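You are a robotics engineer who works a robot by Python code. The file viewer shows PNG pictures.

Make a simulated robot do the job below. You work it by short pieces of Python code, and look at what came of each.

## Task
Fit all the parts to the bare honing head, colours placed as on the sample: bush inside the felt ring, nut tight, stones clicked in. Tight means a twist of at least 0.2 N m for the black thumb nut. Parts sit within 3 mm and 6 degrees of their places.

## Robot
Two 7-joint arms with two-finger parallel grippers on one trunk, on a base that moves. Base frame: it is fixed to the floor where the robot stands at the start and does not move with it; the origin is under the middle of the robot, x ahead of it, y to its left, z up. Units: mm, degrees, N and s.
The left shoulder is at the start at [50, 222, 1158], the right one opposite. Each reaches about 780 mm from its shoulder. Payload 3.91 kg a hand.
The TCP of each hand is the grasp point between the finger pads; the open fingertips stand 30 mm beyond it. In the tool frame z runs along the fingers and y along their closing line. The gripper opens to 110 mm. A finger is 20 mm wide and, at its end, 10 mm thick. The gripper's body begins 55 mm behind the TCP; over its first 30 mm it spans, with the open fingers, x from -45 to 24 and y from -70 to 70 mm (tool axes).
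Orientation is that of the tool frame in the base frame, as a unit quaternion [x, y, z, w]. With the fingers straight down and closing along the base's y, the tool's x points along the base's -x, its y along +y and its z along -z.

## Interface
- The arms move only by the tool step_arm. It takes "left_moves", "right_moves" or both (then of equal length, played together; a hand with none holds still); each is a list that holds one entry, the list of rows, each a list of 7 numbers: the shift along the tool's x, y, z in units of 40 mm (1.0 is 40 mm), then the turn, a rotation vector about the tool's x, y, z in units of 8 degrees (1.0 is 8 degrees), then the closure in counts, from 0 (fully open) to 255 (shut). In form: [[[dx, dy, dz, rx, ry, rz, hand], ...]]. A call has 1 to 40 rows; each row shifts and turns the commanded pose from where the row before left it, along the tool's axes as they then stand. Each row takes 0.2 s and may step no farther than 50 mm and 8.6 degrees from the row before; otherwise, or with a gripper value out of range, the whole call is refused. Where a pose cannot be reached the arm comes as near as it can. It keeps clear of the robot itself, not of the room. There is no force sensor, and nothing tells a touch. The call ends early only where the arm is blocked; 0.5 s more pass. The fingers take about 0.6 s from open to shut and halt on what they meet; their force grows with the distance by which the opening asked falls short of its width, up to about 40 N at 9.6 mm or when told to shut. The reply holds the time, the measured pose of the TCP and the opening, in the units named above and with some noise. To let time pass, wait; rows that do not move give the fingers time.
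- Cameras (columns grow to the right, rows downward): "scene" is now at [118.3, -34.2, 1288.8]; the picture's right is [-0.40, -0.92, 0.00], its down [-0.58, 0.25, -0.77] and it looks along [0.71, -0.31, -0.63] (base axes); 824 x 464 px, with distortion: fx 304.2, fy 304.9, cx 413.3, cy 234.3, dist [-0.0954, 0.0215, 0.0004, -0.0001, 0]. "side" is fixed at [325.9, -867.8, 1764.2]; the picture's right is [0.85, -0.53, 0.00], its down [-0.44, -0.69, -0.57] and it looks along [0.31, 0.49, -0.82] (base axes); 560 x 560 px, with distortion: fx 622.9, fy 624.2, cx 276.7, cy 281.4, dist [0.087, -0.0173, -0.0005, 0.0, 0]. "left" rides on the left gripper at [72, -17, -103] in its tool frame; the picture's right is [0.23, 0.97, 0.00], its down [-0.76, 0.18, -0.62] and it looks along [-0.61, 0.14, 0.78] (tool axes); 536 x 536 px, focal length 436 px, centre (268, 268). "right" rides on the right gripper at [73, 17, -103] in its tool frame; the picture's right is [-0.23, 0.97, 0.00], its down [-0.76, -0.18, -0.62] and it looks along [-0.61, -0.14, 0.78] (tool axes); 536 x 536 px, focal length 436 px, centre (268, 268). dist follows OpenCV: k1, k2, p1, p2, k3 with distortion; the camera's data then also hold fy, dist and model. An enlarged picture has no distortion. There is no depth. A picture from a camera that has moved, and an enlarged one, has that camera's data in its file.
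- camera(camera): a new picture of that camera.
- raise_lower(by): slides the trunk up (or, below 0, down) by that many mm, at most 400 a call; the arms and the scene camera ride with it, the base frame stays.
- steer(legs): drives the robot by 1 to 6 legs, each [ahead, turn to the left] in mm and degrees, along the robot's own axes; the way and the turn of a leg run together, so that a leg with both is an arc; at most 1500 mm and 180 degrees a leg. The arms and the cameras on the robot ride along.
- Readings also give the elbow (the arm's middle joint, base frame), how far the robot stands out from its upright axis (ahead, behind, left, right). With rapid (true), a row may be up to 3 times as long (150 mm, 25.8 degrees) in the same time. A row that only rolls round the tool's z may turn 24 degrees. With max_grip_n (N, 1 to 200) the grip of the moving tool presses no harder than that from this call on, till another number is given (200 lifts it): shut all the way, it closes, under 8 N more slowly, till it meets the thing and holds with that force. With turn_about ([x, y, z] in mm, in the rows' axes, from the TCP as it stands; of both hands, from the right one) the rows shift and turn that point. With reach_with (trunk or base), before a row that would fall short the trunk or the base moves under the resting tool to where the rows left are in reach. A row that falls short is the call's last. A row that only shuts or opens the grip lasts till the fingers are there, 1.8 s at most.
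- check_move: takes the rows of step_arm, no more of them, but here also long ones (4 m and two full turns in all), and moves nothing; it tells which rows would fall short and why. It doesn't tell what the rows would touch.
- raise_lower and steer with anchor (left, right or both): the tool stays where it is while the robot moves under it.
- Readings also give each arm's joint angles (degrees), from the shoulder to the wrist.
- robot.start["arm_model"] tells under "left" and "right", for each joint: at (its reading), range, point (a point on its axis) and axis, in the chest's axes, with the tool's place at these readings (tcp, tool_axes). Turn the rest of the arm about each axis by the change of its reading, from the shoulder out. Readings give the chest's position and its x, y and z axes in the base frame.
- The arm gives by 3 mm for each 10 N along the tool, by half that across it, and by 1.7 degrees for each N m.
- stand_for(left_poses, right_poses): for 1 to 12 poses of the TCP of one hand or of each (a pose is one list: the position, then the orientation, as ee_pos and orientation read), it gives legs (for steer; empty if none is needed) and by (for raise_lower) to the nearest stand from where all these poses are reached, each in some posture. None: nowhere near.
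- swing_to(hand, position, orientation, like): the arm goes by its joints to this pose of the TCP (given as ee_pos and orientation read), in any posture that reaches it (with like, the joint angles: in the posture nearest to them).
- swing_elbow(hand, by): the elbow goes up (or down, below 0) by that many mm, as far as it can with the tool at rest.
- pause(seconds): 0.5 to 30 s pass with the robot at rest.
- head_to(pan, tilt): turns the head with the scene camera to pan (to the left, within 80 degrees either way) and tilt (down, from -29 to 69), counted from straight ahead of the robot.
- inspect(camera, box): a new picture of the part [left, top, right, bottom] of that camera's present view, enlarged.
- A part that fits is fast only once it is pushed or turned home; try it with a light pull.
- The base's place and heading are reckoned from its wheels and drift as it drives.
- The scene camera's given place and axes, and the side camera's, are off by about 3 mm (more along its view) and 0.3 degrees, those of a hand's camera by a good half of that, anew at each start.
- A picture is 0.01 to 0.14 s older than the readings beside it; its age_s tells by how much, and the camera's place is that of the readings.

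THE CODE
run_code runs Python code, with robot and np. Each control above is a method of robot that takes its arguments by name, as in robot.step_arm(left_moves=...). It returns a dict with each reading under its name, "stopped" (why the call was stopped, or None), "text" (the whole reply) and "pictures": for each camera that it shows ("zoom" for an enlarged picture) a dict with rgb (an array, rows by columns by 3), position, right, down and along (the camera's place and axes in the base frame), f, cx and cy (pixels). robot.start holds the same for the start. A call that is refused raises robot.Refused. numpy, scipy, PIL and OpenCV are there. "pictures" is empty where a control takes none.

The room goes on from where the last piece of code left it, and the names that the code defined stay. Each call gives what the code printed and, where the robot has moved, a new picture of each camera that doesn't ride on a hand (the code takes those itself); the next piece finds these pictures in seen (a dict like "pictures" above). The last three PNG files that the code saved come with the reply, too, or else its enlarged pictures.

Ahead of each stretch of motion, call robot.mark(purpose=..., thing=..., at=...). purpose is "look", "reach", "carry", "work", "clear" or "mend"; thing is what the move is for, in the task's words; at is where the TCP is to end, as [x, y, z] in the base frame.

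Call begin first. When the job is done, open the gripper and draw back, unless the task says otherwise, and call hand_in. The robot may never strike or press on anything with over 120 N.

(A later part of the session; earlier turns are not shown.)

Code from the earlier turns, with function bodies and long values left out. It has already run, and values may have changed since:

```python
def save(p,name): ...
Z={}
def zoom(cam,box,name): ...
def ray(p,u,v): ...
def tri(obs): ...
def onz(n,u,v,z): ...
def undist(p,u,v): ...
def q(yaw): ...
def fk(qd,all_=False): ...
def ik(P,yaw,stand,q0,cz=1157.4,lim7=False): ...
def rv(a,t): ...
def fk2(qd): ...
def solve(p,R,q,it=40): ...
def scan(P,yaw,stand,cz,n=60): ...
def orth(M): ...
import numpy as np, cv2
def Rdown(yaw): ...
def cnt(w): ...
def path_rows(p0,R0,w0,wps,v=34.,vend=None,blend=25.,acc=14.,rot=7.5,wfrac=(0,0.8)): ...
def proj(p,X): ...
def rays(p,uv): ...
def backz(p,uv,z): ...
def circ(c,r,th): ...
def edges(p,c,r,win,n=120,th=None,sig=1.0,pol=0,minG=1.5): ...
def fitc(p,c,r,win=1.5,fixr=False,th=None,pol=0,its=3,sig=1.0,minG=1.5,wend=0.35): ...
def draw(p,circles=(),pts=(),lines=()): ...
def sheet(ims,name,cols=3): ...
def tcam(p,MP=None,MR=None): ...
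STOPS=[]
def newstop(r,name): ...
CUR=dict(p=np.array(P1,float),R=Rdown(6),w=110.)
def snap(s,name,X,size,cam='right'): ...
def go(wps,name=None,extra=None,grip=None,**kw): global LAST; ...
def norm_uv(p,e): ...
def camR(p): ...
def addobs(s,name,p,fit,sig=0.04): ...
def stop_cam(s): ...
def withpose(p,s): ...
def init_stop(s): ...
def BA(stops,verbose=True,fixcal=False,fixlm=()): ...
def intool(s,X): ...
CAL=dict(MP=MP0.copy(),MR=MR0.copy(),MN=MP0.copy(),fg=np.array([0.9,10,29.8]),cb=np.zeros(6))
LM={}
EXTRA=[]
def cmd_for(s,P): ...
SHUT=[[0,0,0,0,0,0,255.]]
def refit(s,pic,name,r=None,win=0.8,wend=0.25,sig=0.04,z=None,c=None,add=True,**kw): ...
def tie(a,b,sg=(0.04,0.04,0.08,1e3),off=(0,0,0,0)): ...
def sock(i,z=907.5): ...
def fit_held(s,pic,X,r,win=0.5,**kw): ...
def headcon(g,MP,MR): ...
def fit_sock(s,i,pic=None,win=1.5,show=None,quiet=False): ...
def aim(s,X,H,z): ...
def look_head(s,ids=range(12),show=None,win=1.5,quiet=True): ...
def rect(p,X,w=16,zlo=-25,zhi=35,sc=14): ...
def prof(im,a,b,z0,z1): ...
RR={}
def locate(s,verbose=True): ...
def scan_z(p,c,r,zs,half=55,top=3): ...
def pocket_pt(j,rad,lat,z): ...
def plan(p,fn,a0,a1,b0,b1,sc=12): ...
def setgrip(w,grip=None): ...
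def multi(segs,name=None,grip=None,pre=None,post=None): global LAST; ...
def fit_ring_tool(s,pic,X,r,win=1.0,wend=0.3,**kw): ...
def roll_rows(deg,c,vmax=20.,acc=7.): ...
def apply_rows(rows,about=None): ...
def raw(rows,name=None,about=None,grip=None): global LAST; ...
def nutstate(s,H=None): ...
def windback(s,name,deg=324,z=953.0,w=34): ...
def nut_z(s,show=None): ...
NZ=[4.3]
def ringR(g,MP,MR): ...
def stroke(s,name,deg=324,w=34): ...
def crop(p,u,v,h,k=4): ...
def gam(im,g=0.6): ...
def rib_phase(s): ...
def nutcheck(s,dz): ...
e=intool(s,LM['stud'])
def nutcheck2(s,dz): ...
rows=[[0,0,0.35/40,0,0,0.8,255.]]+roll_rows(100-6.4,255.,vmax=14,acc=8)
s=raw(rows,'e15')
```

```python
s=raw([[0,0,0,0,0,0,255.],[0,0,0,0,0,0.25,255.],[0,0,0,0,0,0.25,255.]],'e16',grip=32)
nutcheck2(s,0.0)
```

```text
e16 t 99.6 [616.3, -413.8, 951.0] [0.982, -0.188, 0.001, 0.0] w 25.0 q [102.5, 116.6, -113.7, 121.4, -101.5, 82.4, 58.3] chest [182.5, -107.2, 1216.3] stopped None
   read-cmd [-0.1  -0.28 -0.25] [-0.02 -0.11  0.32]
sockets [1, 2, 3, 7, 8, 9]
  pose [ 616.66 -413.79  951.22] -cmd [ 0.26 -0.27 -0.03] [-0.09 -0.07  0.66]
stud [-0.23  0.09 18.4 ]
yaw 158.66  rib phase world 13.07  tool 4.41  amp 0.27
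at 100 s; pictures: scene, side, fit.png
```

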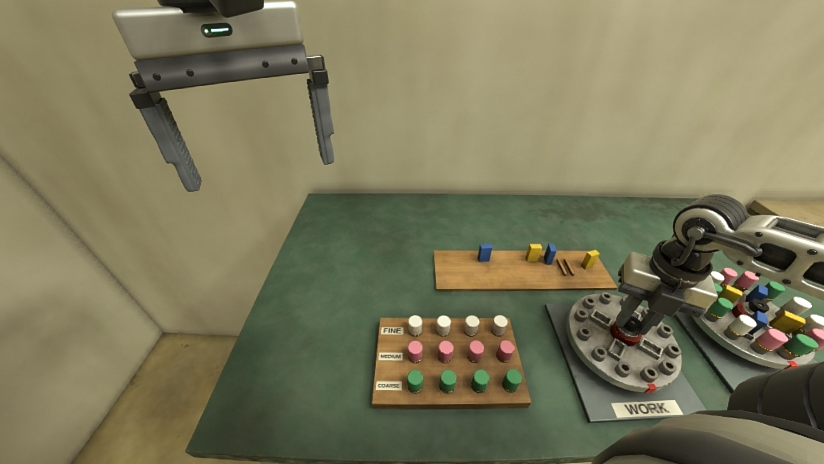

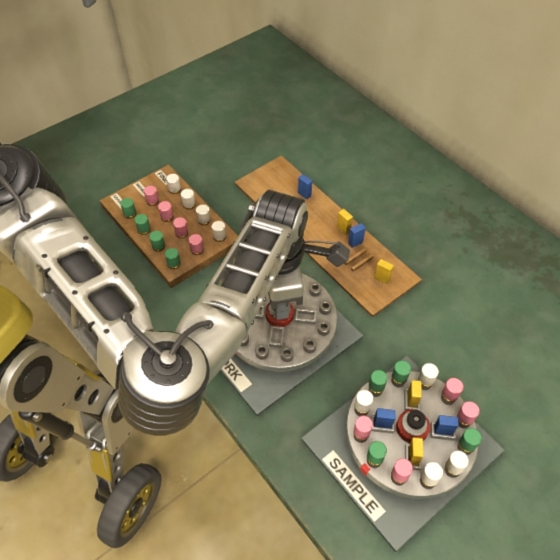

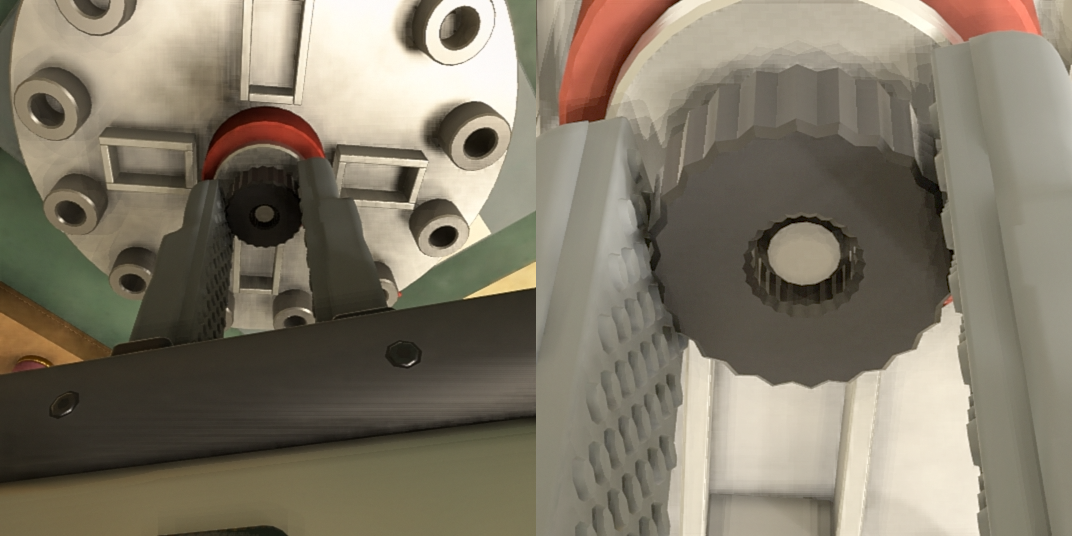

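```python
robot.mark(purpose='clear',thing='thumb nut',at=[616.5,-413.8,985])
setgrip(35)
YS=186.
U=np.array([np.cos(np.radians(6.1)),np.sin(np.radians(6.1)),0]);V=np.array([U[1],-U[0],0])
G0=np.array([509.0,-57.8,899.])
ROW={'g':0,'p':1,'w':2}
def rackpos(c,j): return G0+49.6*ROW[c]*U+49.8*j*V
P=rackpos('p',3);print(P)
robot.mark(purpose='reach',thing='pink stone',at=[P[0],P[1],912])
s=go([(CUR['p']+[0,0,50],None,35),([P[0]+14,P[1]+0,985],Rdown(YS),50)],'f1',blend=25,v=42,vend=10)
init_stop(s);f=withpose(s['full'],s)
ims_=[draw(f,circles=[(rackpos(c,j),11) for c in 'gpw' for j in range(4)])]
for c,j in [('p',3),('w',3),('p',2),('w',2),('g',3)]:
    p=snap(s,c+str(j),rackpos(c,j)-[0,0,8],48);ims_.append(p['rgb'])
sheet(ims_,'fit.png')
q_=tcam(Z['fB2'],CAL['MP'],CAL['MR'])
for uv in[(429,328),(519,326),(360,115),(295,378)]:
    d=rays(q_,uv)[0];print(uv,[(q_['position']+d*(x-q_['position'][0])/d[0]).round(1) for x in(9.8,7)])
```

```text
[ 574.2  -201.08  899.  ]
f1 t 102.4 [588.3, -200.7, 985.1] [0.999, 0.051, 0.001, 0.003] w 50.0 q [101.3, 77.5, -112.6, 133.9, -96.3, 80.3, 80.5] chest [180.9, -106.7, 1219.2] stopped None
   read-cmd [0.1  0.38 0.1 ] [-0.34 -0.13 -0.16]
(429, 328) [array([ 9.8, 27. ,  2.3]), array([ 7. , 27.5,  7.1])]
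(519, 326) [array([ 9.8, 30.9,  0.9]), array([ 7. , 31.5,  5.6])]
(360, 115) [array([ 9.8, 26.9, 25.1]), array([ 7. , 27.3, 30.9])]
(295, 378) [array([ 9.8, 20.6,  0.3]), array([ 7. , 20.8,  5. ])]
at 102 s; pictures: scene, side, fit.png
```

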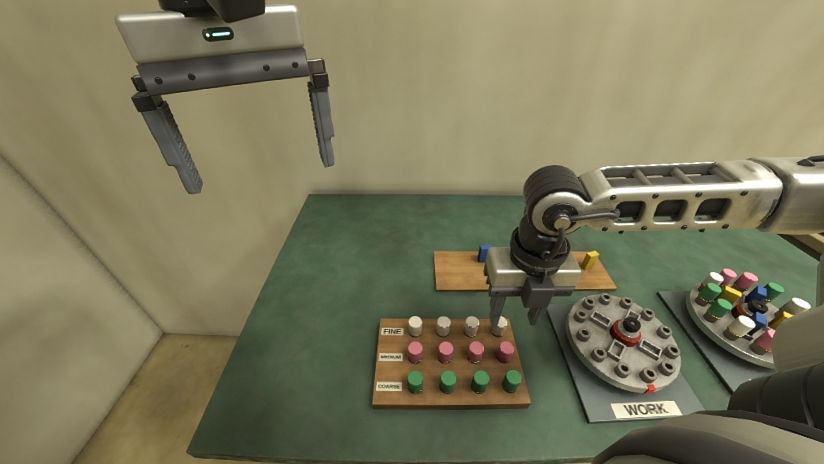

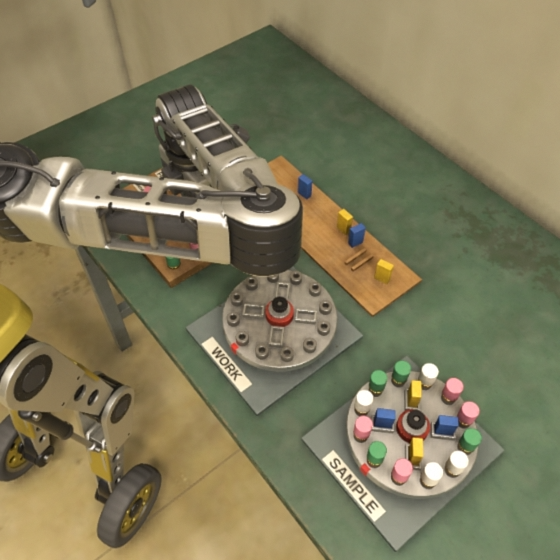

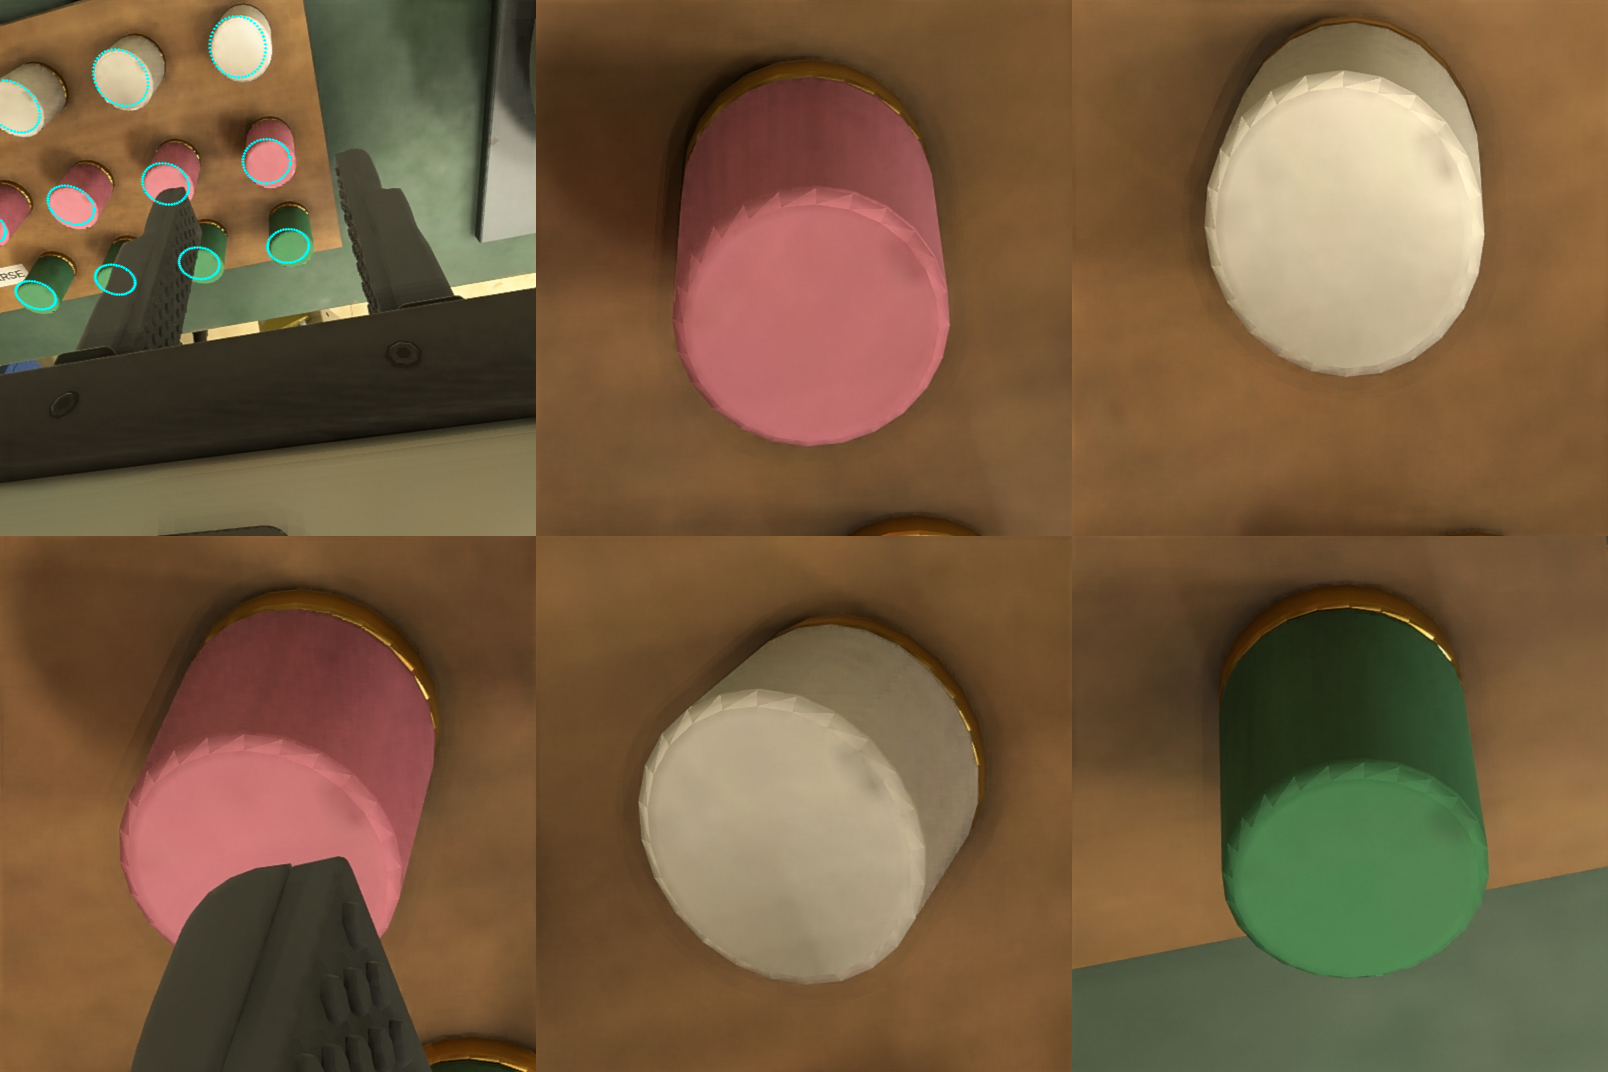

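```python
SR=11.9;SZ=898.0
def fit_stone(s,name,c=None,win=2.0,show=None,add=True,pic=None,quiet=False):
    p=withpose(s['pics'][pic or name],s)
    c=LM[name][:3] if c is None and name in LM else c
    r=LM['p3'][3] if 'p3' in LM else SR
    a=fitc(p,c,r,win=win,wend=0.3,fixr=True,its=5,pol=-1)
    if a is None: return None
    a=fitc(p,a['c'],r,win=0.3,wend=0.3,its=2,pol=-1)
    if a is None: return None
    ok=a['n']>55 and abs(a['r']-r)<0.25
    if not quiet: print(' ',name,a['c'],round(a['r'],2),round(a['rms'],3),a['n'],ok)
    if ok and add: addobs(s,name,p,a,0.06)
    if show is not None: show.append(draw(p,pts=[a['e']]))
    return a if ok else None
ims_=[]
for c,j in [('p',3),('w',3),('p',2),('w',2),('g',3)]:
    fit_stone(s,c+str(j),c=np.r_[rackpos(c,j)[:2],SZ],show=ims_,win=2.5)
sheet(ims_,'fit.png')
```

```text
p3 [ 571.78 -202.7   898.  ] 11.84 0.05 72 True
  w3 [ 622.11 -197.22  898.  ] 11.88 0.066 71 True
  p2 [ 566.75 -152.62  898.  ] 11.81 0.085 58 True
  w2 [ 616.73 -146.89  898.  ] 11.93 0.079 71 True
  g3 [ 521.61 -208.25  898.  ] 11.81 0.082 64 True
at 102 s; pictures: fit.png
```

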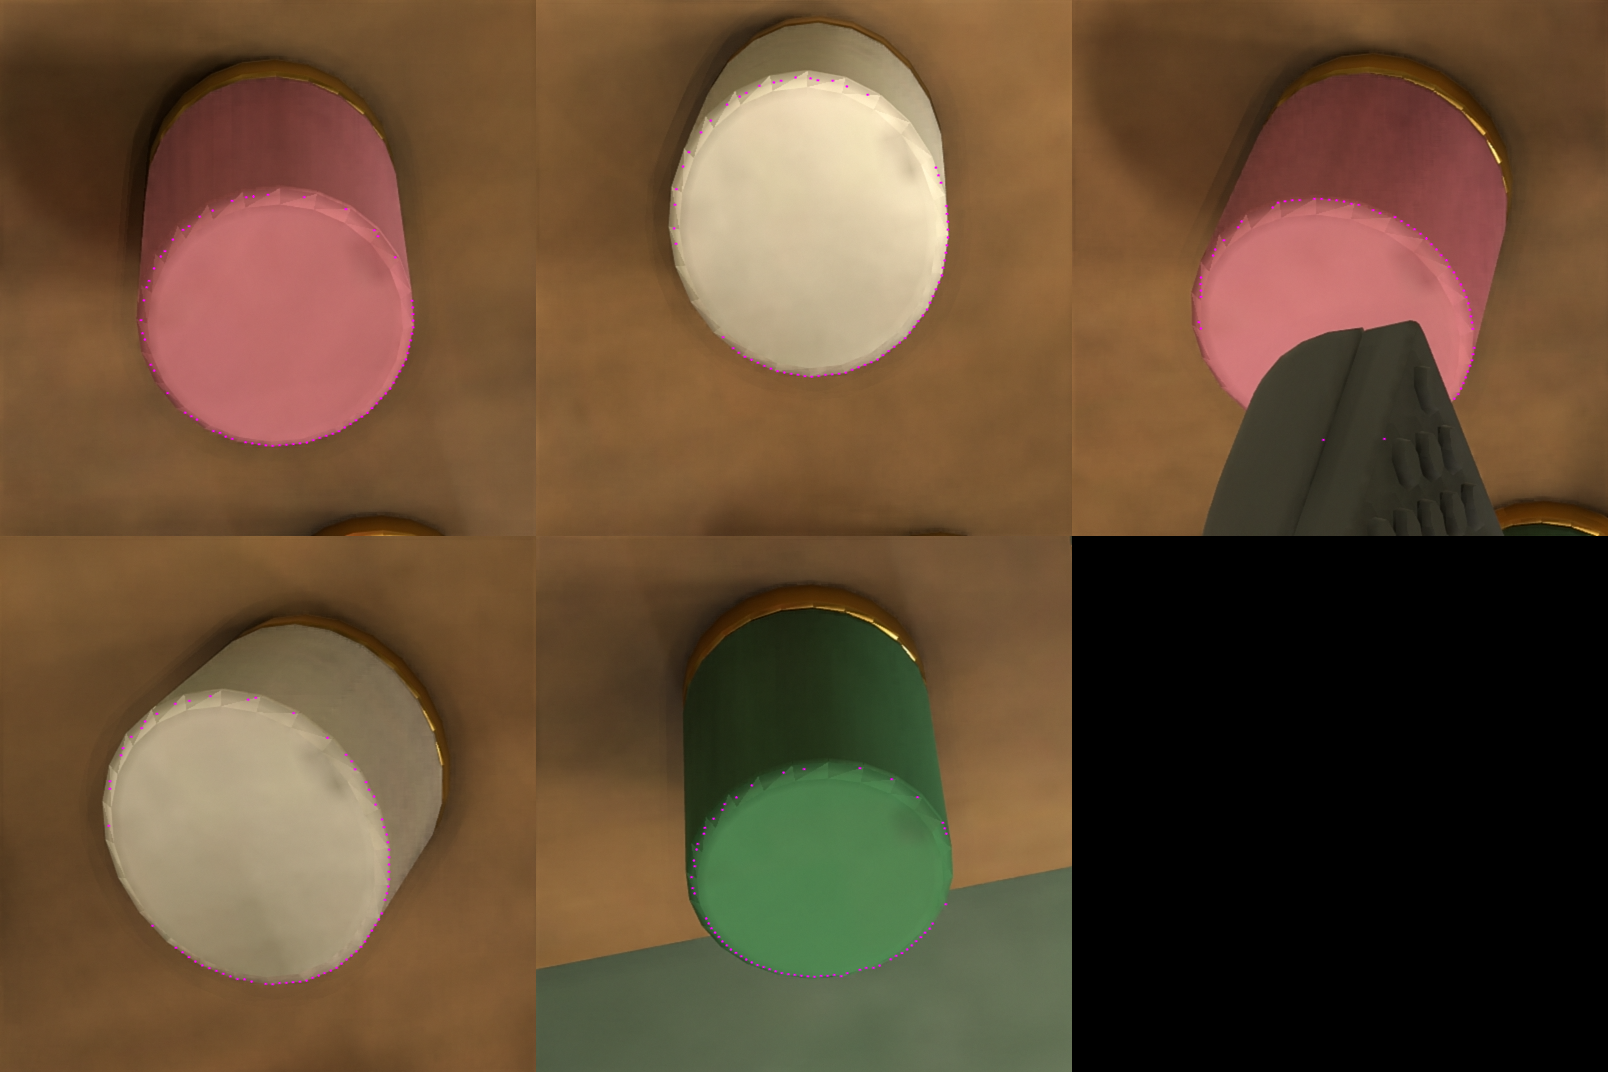

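```python
for k in ('p3','w3','p2','w2','g3'): LM.pop(k,None);s['obs'].pop(k,None)
SR=12.1;SZ=899.5
def fit_stone(s,name,c=None,win=2.0,show=None,add=True,pic=None,quiet=False):
    p=withpose(s['pics'][pic or name],s)
    c=LM[name][:3] if c is None and name in LM else c
    r=LM['p3'][3] if 'p3' in LM else SR
    a=fitc(p,c,r,win=win,wend=0.6,fixr=True,its=4)
    if a is None: return None
    a=fitc(p,a['c'],r,win=0.6,wend=0.3,its=3)
    if a is None: return None
    ok=a['n']>55 and abs(a['r']-r)<0.3
    if not quiet: print(' ',name,a['c'],round(a['r'],2),round(a['rms'],3),a['n'],ok)
    if ok and add: addobs(s,name,p,a,0.06)
    if show is not None: show.append(draw(p,pts=[a['e']]))
    return a if ok else None
ims_=[]
for c,j in [('p',3),('w',3),('p',2),('w',2),('g',3)]:
    fit_stone(s,c+str(j),c=np.r_[rackpos(c,j)[:2]+[-2,-1.5],SZ],show=ims_,win=2.0)
P=LM['p3'][:3].copy()
s=go([([P[0]+1,P[1],955],None,38),([P[0],P[1],936],None,34)],'f2',blend=12,v=25,vend=8)
init_stop(s);ims_=ims_[:3]
for k in ('p3','w3','p2','w2','g3'):
    snap(s,k,LM[k][:3]-[0,0,10],52);fit_stone(s,k,show=ims_)
sheet([s['full']['rgb']]+ims_,'fit.png')
```

```text
p3 [ 572.83 -202.63  899.5 ] 12.04 0.049 76 True
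  w3 [ 622.67 -197.22  899.5 ] 12.01 0.04 111 True
  p2 [ 567.37 -152.87  899.5 ] 11.91 0.088 70 True
  w2 [ 617.31 -147.3   899.5 ] 12.02 0.049 113 True
  g3 [ 522.83 -207.97  899.5 ] 11.98 0.048 81 True
f2 t 104.0 [572.4, -201.7, 935.4] [0.999, 0.053, -0.001, -0.001] w 34.4 q [93.4, 76.2, -116.5, 134.4, -106.1, 72.9, 84.3] chest [180.9, -106.8, 1219.2] stopped None
   read-cmd [-0.43  0.93 -0.6 ] [0.11 0.12 0.07]
  p3 [ 572.59 -202.34  899.5 ] 12.01 0.039 98 True
  w3 [ 622.71 -196.94  899.5 ] 12.03 0.038 82 True
  p2 [ 567.2  -152.27  899.5 ] 11.98 0.055 84 True
  w2 [ 617.29 -146.85  899.5 ] 12.04 0.049 107 True
  g3 [ 522.52 -207.77  899.5 ] 12.02 0.047 83 True
at 104 s; pictures: scene, side, fit.png
```

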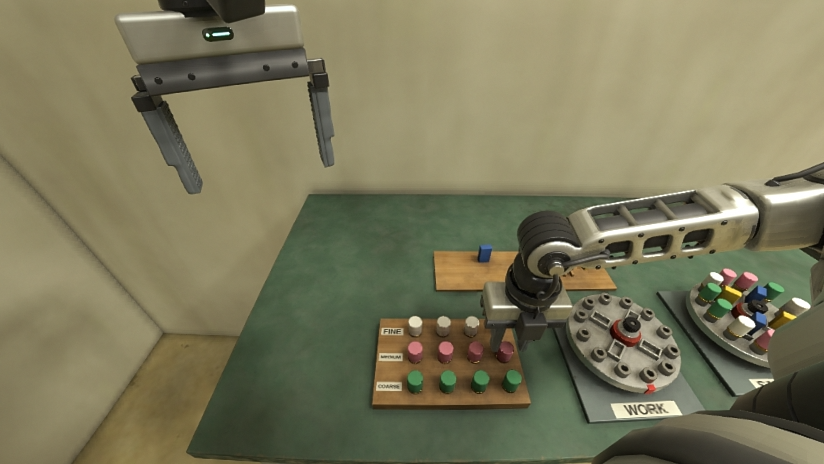

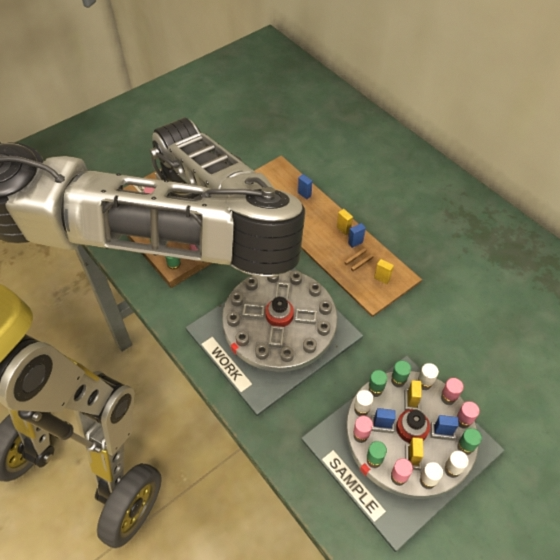

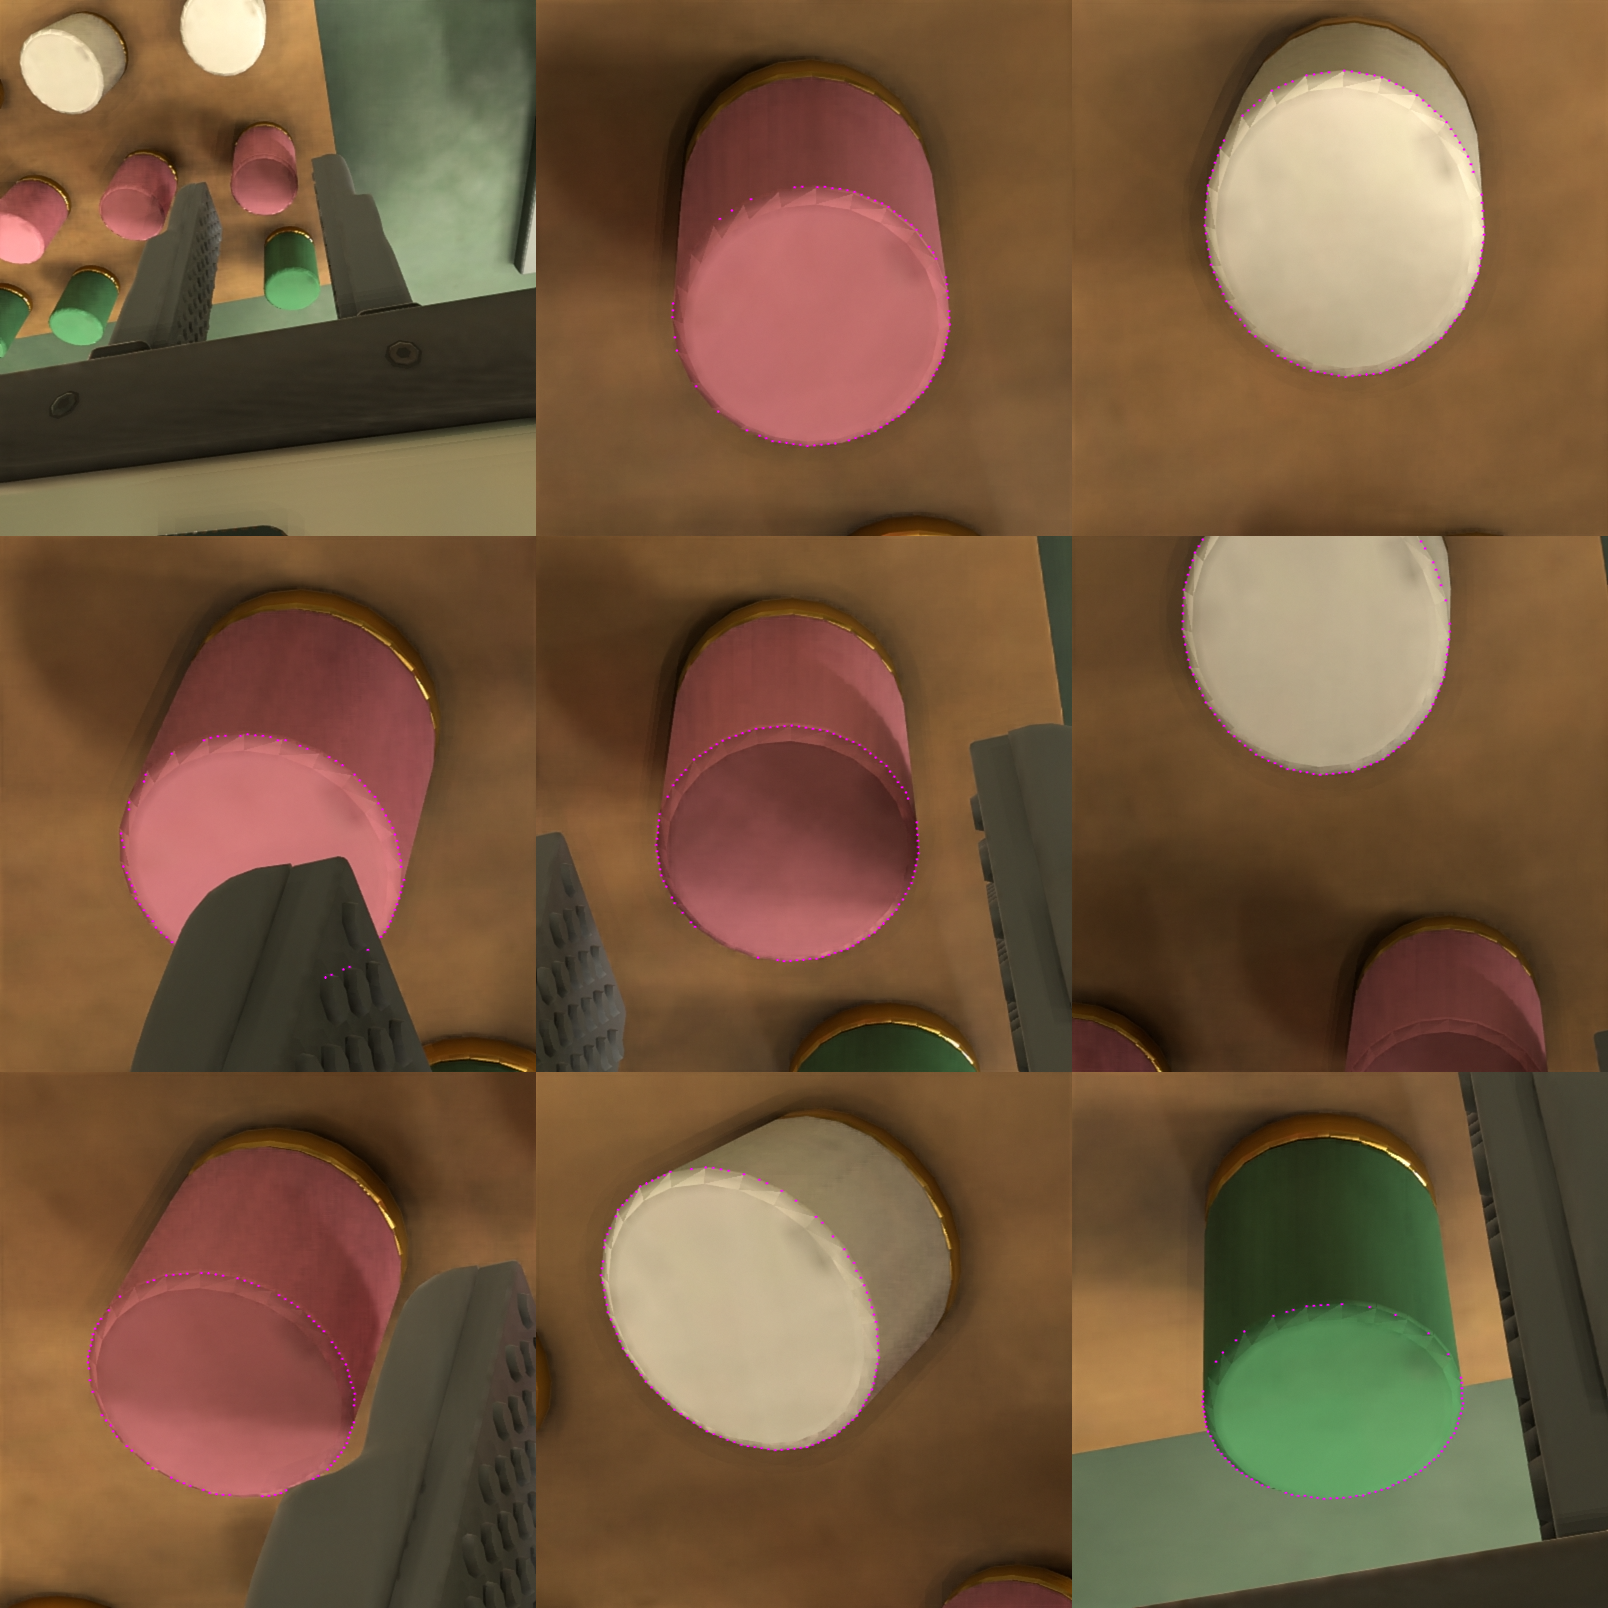

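```python
RN=[c+str(j) for c in 'gpw' for j in range(4)]
def rackcon(g,MP,MR):
    out=[];ref=g('p3')
    if ref is None: ref=LM.get('p3')
    if ref is None: return np.zeros(1)
    for k in RN:
        x=g(k)
        if x is None or k=='p3': continue
        out.append((x[2:]-ref[2:])/[0.03,0.01])
        d=50*np.hypot(ROW[k[0]]-1,int(k[1])-3);out.append([(np.linalg.norm(x[:2]-ref[:2])-d)/0.08])
    return np.concatenate(out) if out else np.zeros(1)
EXTRA.append(rackcon)
BA(STOPS,verbose=False)
for k in RN:
    if k in LM: print(k,LM[k])
print(s['tp']-s['cmd'][0],intool(s,LM['p3']),CAL['MP'],LM['stud'],LM['k2'])
for k in('p3','g3','p2'):
    print(k,scan_z(withpose(s['pics'][k],s),LM[k],LM[k][3],np.arange(866,882,.1),half=40,top=4))
t=cmd_for(s,[*LM['p3'][:2],913.4])
s=go([(t+[0,0,15],None,32),(t,None,30)],'f3',extra=SHUT,grip=200,blend=4,v=14,acc=6);CUR['w']=0;s['contact']=True
init_stop(s);ims_=[]
for k in ('p3','w3','p2','w2','g3'):
    snap(s,k,LM[k][:3]-[0,0,10],52)
    if k!='p3':fit_stone(s,k,show=ims_)
locate(s)
sheet([s['full']['rgb'],s['pics']['p3']['rgb']]+ims_,'fit.png')
```

```text
g3 [ 523.62 -207.81  900.63   11.94]
p2 [ 567.97 -152.81  900.62   11.93]
p3 [ 573.38 -202.47  900.63   11.94]
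w2 [ 617.69 -147.36  900.63   11.95]
w3 [ 623.07 -197.09  900.63   11.94]
[-0.52  0.14 -0.54] [ 1.13  0.21 34.82] [  72.36   17.59 -103.23] [ 616.08 -413.95  933.02    2.99] [ 585.38 -483.47  909.98    9.73]
p3 [(874.4, 4.7), (870.2, 2.45), (873.2, 1.84), (868.8, 1.83)]
g3 [(874.4, 21.82), (873.8, 11.37), (869.2, 3.96), (873.1, 3.32)]
p2 [(874.8, 8.27), (874.1, 7.53), (873.3, 6.34), (870.1, 3.74)]
f3 t 105.7 [573.2, -203.8, 913.0] [0.999, 0.052, -0.001, -0.001] w 22.6 q [90.0, 74.7, -117.9, 132.4, -109.6, 69.6, 85.1] chest [181.0, -106.7, 1219.2] stopped None
   read-cmd [-0.7  -1.19 -0.94] [ 0.11  0.12 -0.04]
  w3 [ 623.31 -197.26  900.63] 11.99 0.04 100 True
  p2 [ 568.05 -152.75  900.62] 11.96 0.047 95 True
  w2 [ 617.98 -147.38  900.63] 12.03 0.053 76 True
  g3 [ 523.54 -207.92  900.63] 11.94 0.06 24 False
  pose [ 572.74 -202.8   913.26] -cmd [-1.16 -0.19 -0.68] [0.12 0.13 0.03]
at 106 s; pictures: scene, side, fit.png
```

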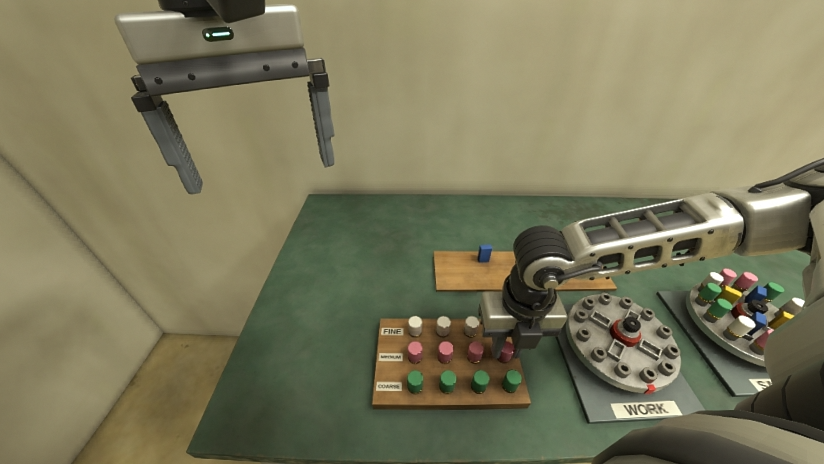

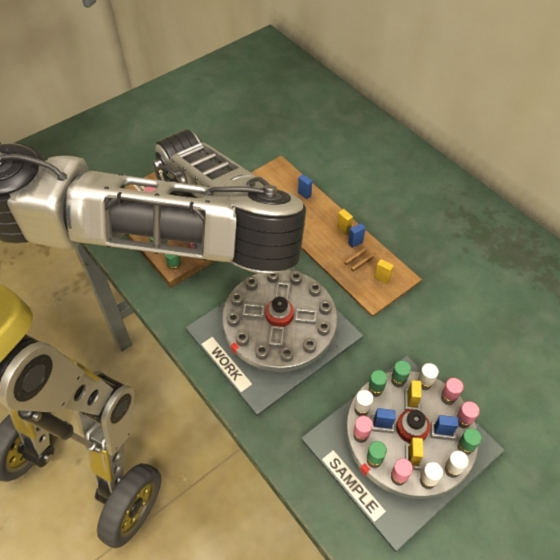

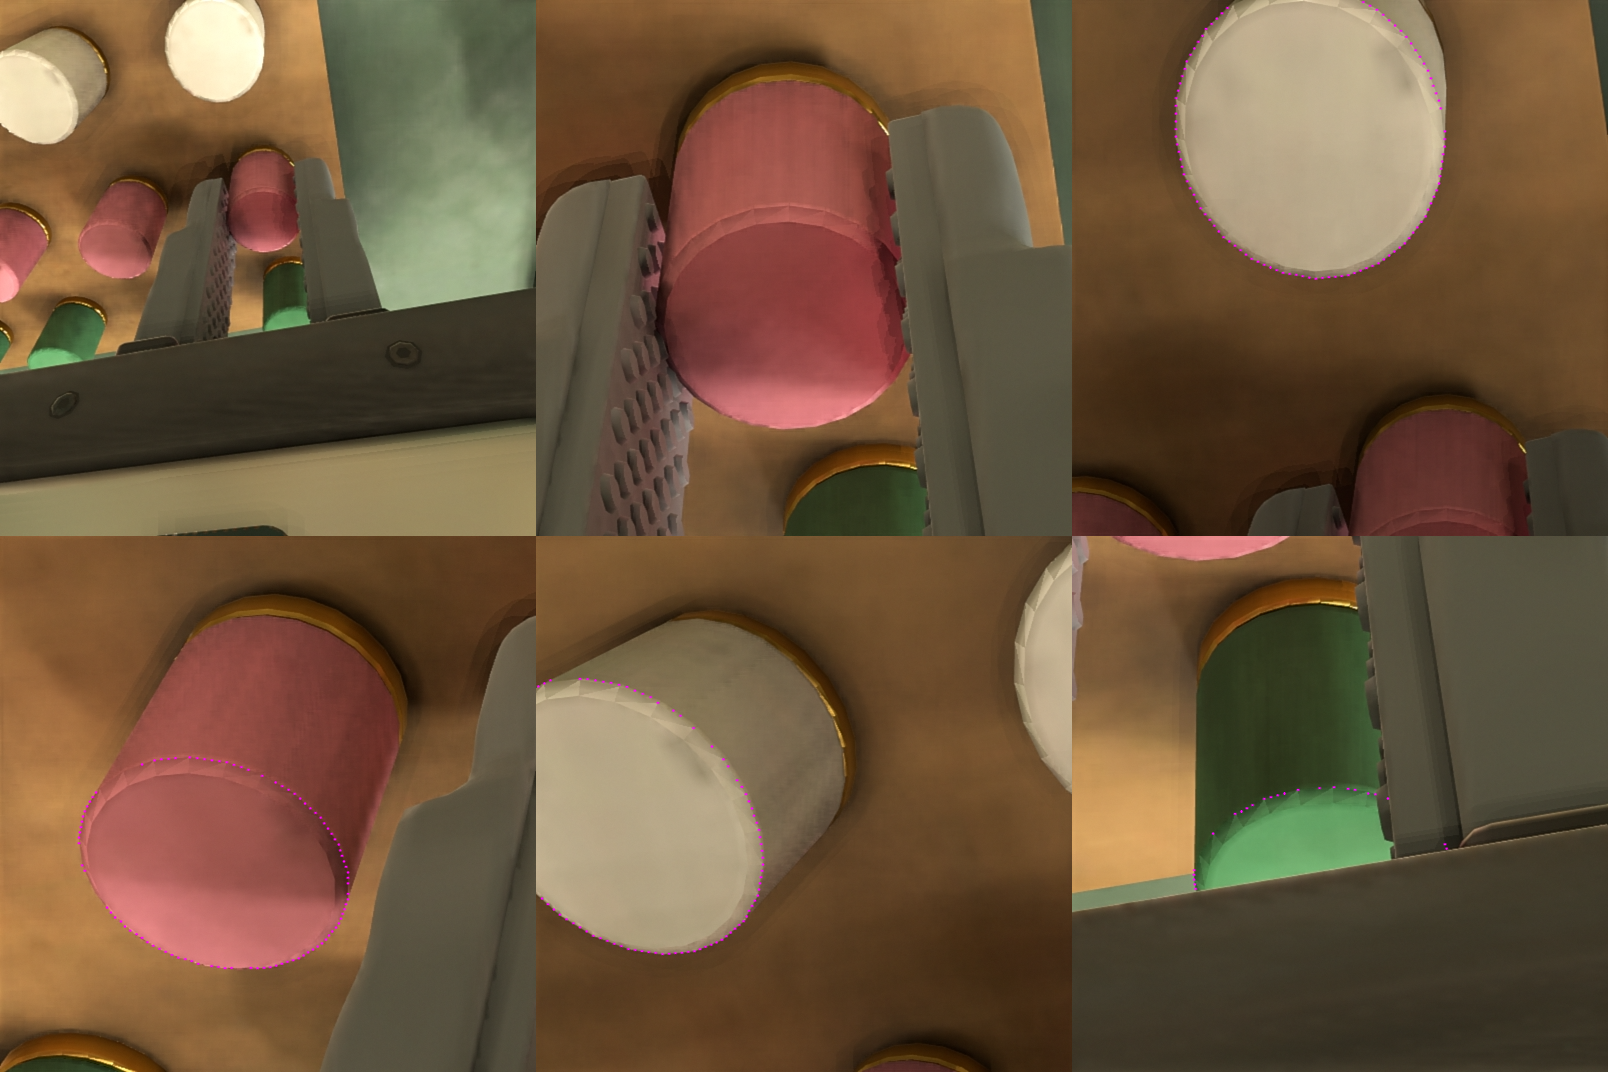

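```python
def held_stone(s,H,pic='held',show=None,win=0.8):
    """top circle and collar line of the held stone in the tool frame"""
    q=tcam(s['pics'][pic],CAL['MP'],CAL['MR']);r=LM['p3'][3]
    a0=np.arctan2(CAL['MP'][1],CAL['MP'][0])
    th=np.r_[np.radians(np.linspace(-75,55,60)),np.radians(np.linspace(125,240,60))]
    a=fitc(q,H,r,win=win,wend=0.3,fixr=True,th=th,its=4);a2=fitc(q,a['c'],r,win=0.3,wend=0.3,th=th,its=2)
    b=fitc(q,a['c']+[0,0,26.2],r,win=0.25,wend=0.2,fixr=True,th=np.radians(np.linspace(-55,55,90)),its=2)
    zs=scan_z(q,a['c'],r,a['c'][2]+np.arange(23,33,.05),half=35,top=4)
    print('  held top',a['c'],'r',round(a2['r'],3),a['n'],'collar',b and (b['c'].round(2).tolist(),b['n']),[(round(z-a['c'][2],2),g) for z,g in zs])
    if show is not None: show.append(draw(q,pts=[a['e']]+([b['e']] if b else [])))
    return a['c'],(b['c'] if b else None)
s['pics']['held']=s['pics']['p3']
HS=np.array([0.6,0,s['tp'][2]-LM['p3'][2]]);ims_=[]
HS,HSb=held_stone(s,HS,show=ims_)
HC=LM['stud'][:2].copy();d=LM['k2'][:2]-HC;HA=np.degrees(np.arctan2(d[1],d[0]))%360-60;HRAD=np.linalg.norm(d);KZ=LM['k2'][2]
K=sock(6,KZ);print(K)
robot.mark(purpose='carry',thing='pink stone',at=[K[0],K[1],953])
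t=np.r_[K[:2]-Rdown(YS).apply(HS)[:2],978.]
s=go([(CUR['p']+[0,0,85],None,None),(t+[-6,10,32],None,None),(t,None,None)],'f4',blend=40,v=42,vend=6,acc=9)
look_head(s,show=None);locate(s)
p=snap(s,'held',s['tp']+s['tR']@(HS+[0,0,18]),60);held_stone(s,HS,show=ims_)
print('socket in tool',intool(s,sock(6,KZ)))
z1=robot.inspect(camera='side',box=[270,222,364,316])['pictures']['zoom'];z2=robot.inspect(camera='scene',box=[570,262,650,307])['pictures']['zoom']
sheet([s['full']['rgb']]+ims_,'fit.png');sheet([z1['rgb'],z2['rgb']],'sc.png')
```

```text
held top [ 0.75  0.03 12.63] r 11.916 98 collar ([0.7, 0.09, 38.83], 83) [(np.float64(26.15), 2.5), (np.float64(27.5), 2.19), (np.float64(30.7), 1.85), (np.float64(29.25), 0.91)]
[ 691.63 -405.77  909.98]
f4 t 109.0 [691.3, -407.0, 975.5] [0.999, 0.053, -0.001, -0.001] w 22.6 q [101.0, 102.9, -108.1, 106.7, -94.3, 83.6, 28.3] chest [182.2, -106.3, 1215.7] stopped None
   read-cmd [ 0.42 -1.18 -2.5 ] [0.11 0.12 0.07]
sockets [3, 4, 5, 7, 8]
  pose [ 690.22 -406.43  976.47] -cmd [-0.66 -0.61 -1.53] [0.14 0.1  0.02]
  held top [ 0.78  0.07 12.63] r 11.935 110 collar ([0.72, 0.08, 38.83], 86) [(np.float64(30.85), 3.88), (np.float64(26.1), 3.24), (np.float64(30.3), 2.07), (np.float64(27.5), 1.57)]
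socket in tool [ 1.58 -0.33 66.49]
at 109 s; pictures: scene, side, fit.png, sc.png
```

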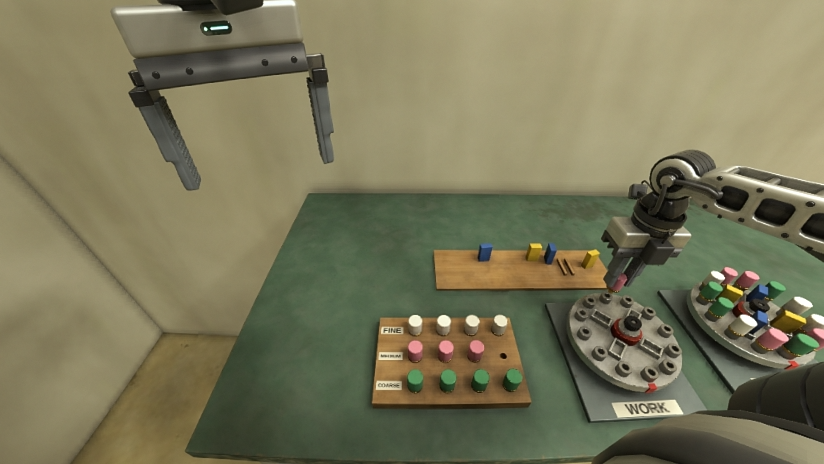

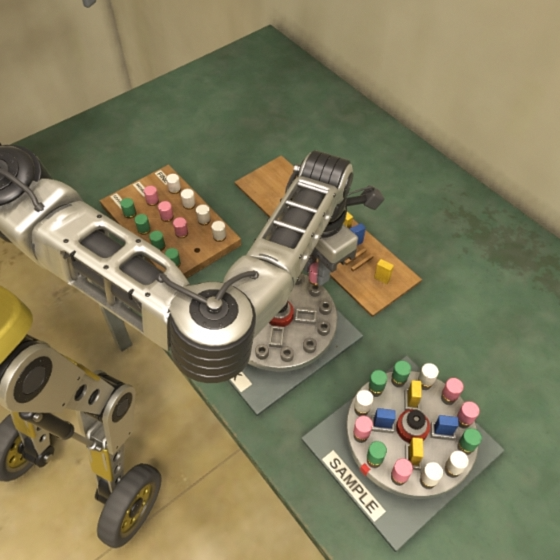

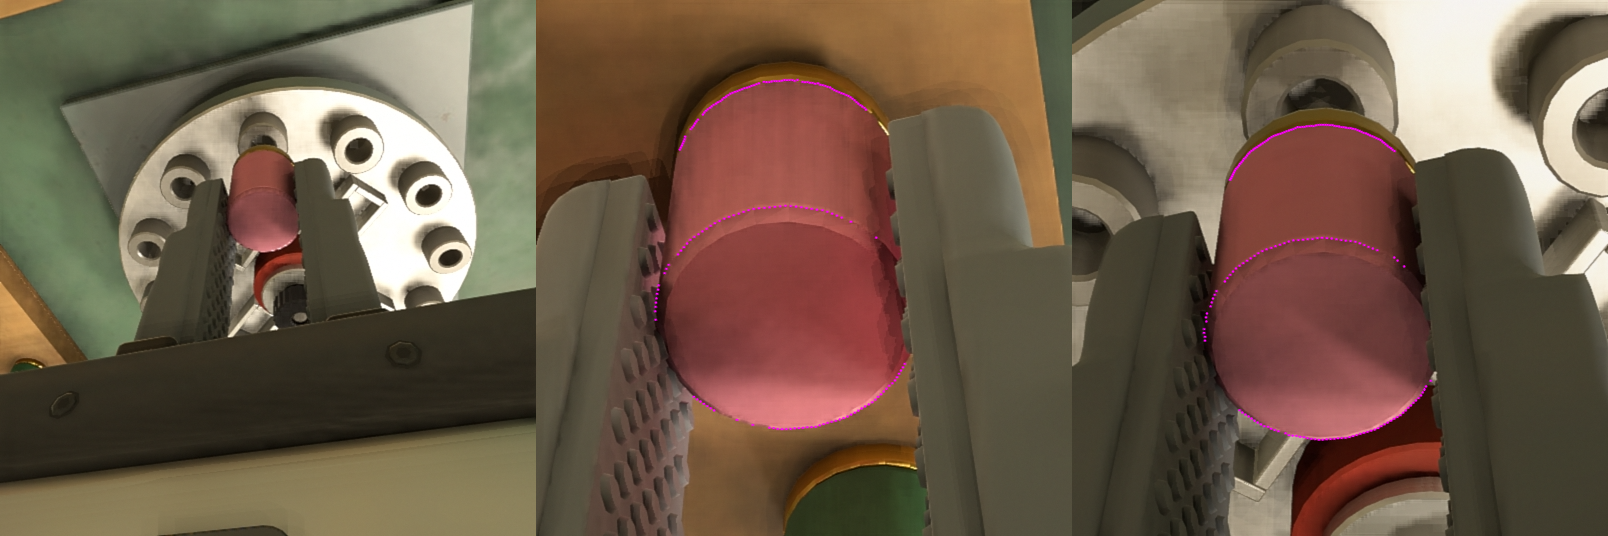

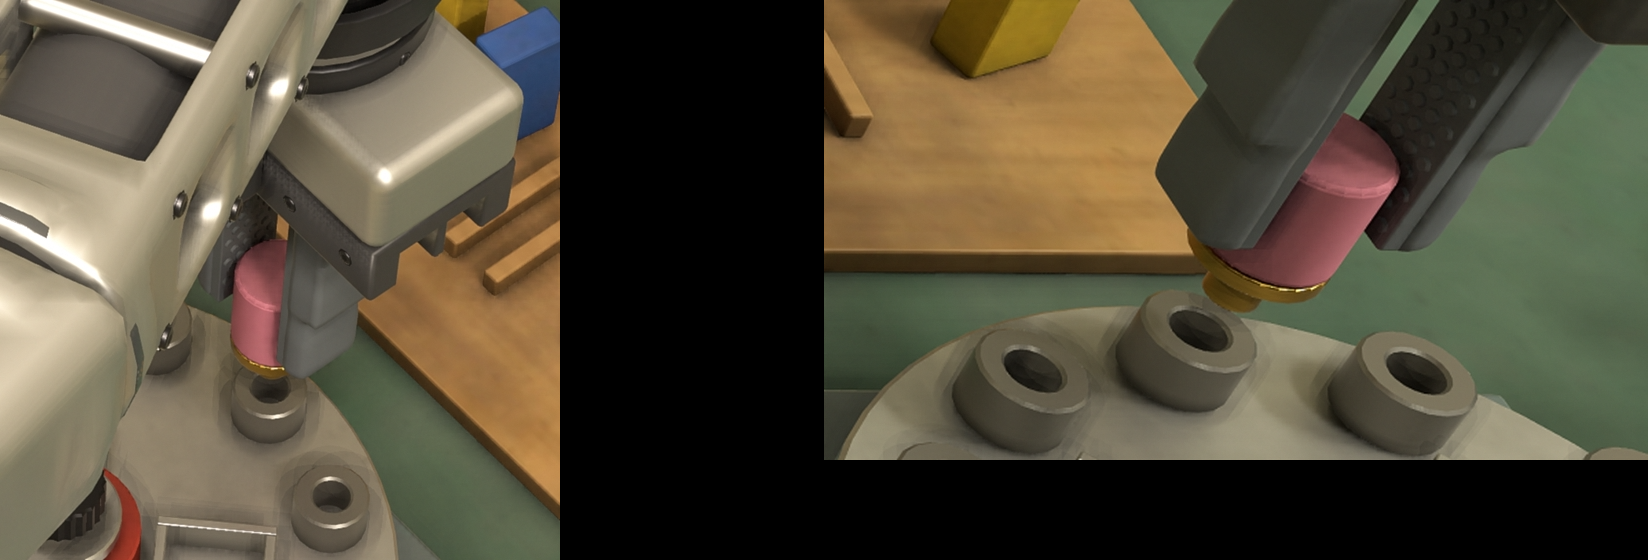

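```python
outs=[]
K=sock(6,KZ)
for nm,p_,X in [('side',z1,K+[2.3,0,-1.5]),('scene',z2,K+[2,2,0])]:
    im,u,a,b=rect(p_,X,w=20,zlo=-25,zhi=55,sc=12);RR[nm]=(im,u,a,b);im=im.copy()
    for k in range(-20,55,10): cv2.putText(im,str(k),(0,int((55-k)*12)),0,0.4,(0,255,255))
    outs.append(im);print(nm,u,'predicted stone-socket',(s['tp']+s['tR']@(HS+[0,0,30])-K)@u)
    for z0,z1_ in [(-9,-5),(8,10),(27,30),(32,38)]: print('  ',z0,z1_,prof(*[RR[nm][i] for i in(0,2,3)],z0,z1_))
sheet(outs,'fit.png')
```

```text
side [ 0.78 -0.62  0.  ] predicted stone-socket -0.2688020886276598
   -9 -5 [(-15.62, 3.1), (-13.79, 5.8), (7.79, 2.2), (10.46, 6.6), (10.96, 7.7), (14.62, 4.7), (15.79, 2.5), (19.21, 2.4), (19.46, 2.0), (19.88, 3.5)]
   8 10 [(-19.54, 1.7), (-19.21, 2.3), (-19.04, 2.2), (-14.21, 4.7), (-13.71, 1.5), (-10.71, 3.9), (-9.29, 1.9), (-8.46, 2.1), (-4.79, 1.7), (-4.54, 2.9), (-4.29, 2.5), (-3.88, 2.5), (-3.38, 2.4), (-3.21, 2.2), (3.29, 1.6), (3.54, 2.1), (3.79, 1.9), (4.21, 1.7), (4.62, 3.0), (5.21, 1.7), (6.88, 2.2), (7.12, 1.5), (7.46, 1.4), (7.71, 1.5), (9.29, 1.7), (9.96, 2.3), (10.54, 4.7), (10.71, 5.1), (11.38, 1.9)]
   27 30 [(-19.12, 5.6), (-17.46, 2.9), (-15.62, 2.0), (-11.96, 7.2), (-11.54, 4.8), (-1.38, 2.2), (-1.04, 2.9), (-0.54, 5.3), (-0.29, 4.1), (0.04, 4.1), (0.29, 3.6), (0.62, 4.0), (1.21, 5.4), (2.96, 4.9), (3.54, 3.0), (3.88, 2.7), (4.12, 2.9)]
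   32 38 [(-11.96, 7.5), (-0.46, 7.2), (0.96, 3.4), (1.29, 5.7), (3.21, 5.5), (4.21, 2.3)]
scene [-0.64 -0.77  0.  ] predicted stone-socket 0.8582566318038688
   -9 -5 [(-11.04, 16.8), (-4.88, 4.4), (-4.46, 5.5), (4.21, 4.7), (9.71, 10.4)]
   8 10 [(-13.21, 5.0), (-12.88, 5.6), (-12.62, 5.7), (-11.46, 3.7), (-4.79, 13.6), (-4.46, 9.4), (5.12, 14.3), (17.04, 3.7), (19.21, 4.3)]
   27 30 [(-2.38, 9.7), (-0.62, 24.4), (12.29, 27.9)]
   32 38 [(-2.46, 10.1), (-0.62, 23.0), (12.29, 29.2)]
at 109 s; pictures: fit.png
```

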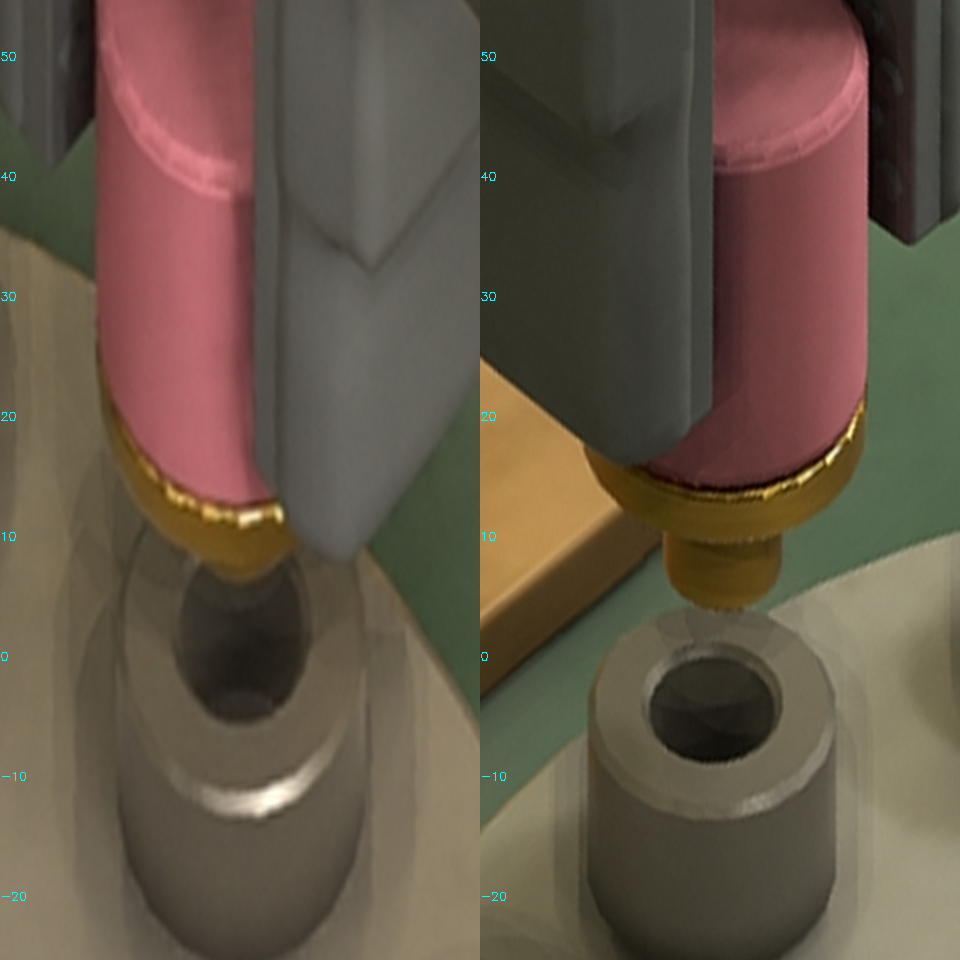

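```python
HS=np.array([0.75,0.07,12.63]);TIP=42.5;SEAT=30.85
t=aim(s,K,HS+[-0.05,0,TIP],KZ+HS[2]+TIP+2.0);print(t-CUR['p'])
s=go([(t,None,None)],'f5',v=8,acc=3)
look_head(s);locate(s)
print('socket in tool',intool(s,K),'held',HS)
save(s['full'],'fit.png')
```

```text
[ 0.81  0.51 -9.36]
f5 t 110.0 [692.6, -404.5, 970.1] [0.999, 0.053, -0.001, -0.001] w 22.6 q [100.2, 102.4, -109.0, 106.2, -94.5, 81.9, 28.4] chest [182.2, -106.3, 1215.7] stopped None
   read-cmd [0.91 0.81 1.46] [0.11 0.12 0.07]
sockets [3, 4, 5, 7, 8]
  pose [ 691.1  -405.93  968.8 ] -cmd [-0.59 -0.63  0.16] [0.13 0.14 0.01]
socket in tool [ 0.67  0.04 58.82] held [ 0.75  0.07 12.63]
at 110 s; pictures: scene, side, fit.png
```

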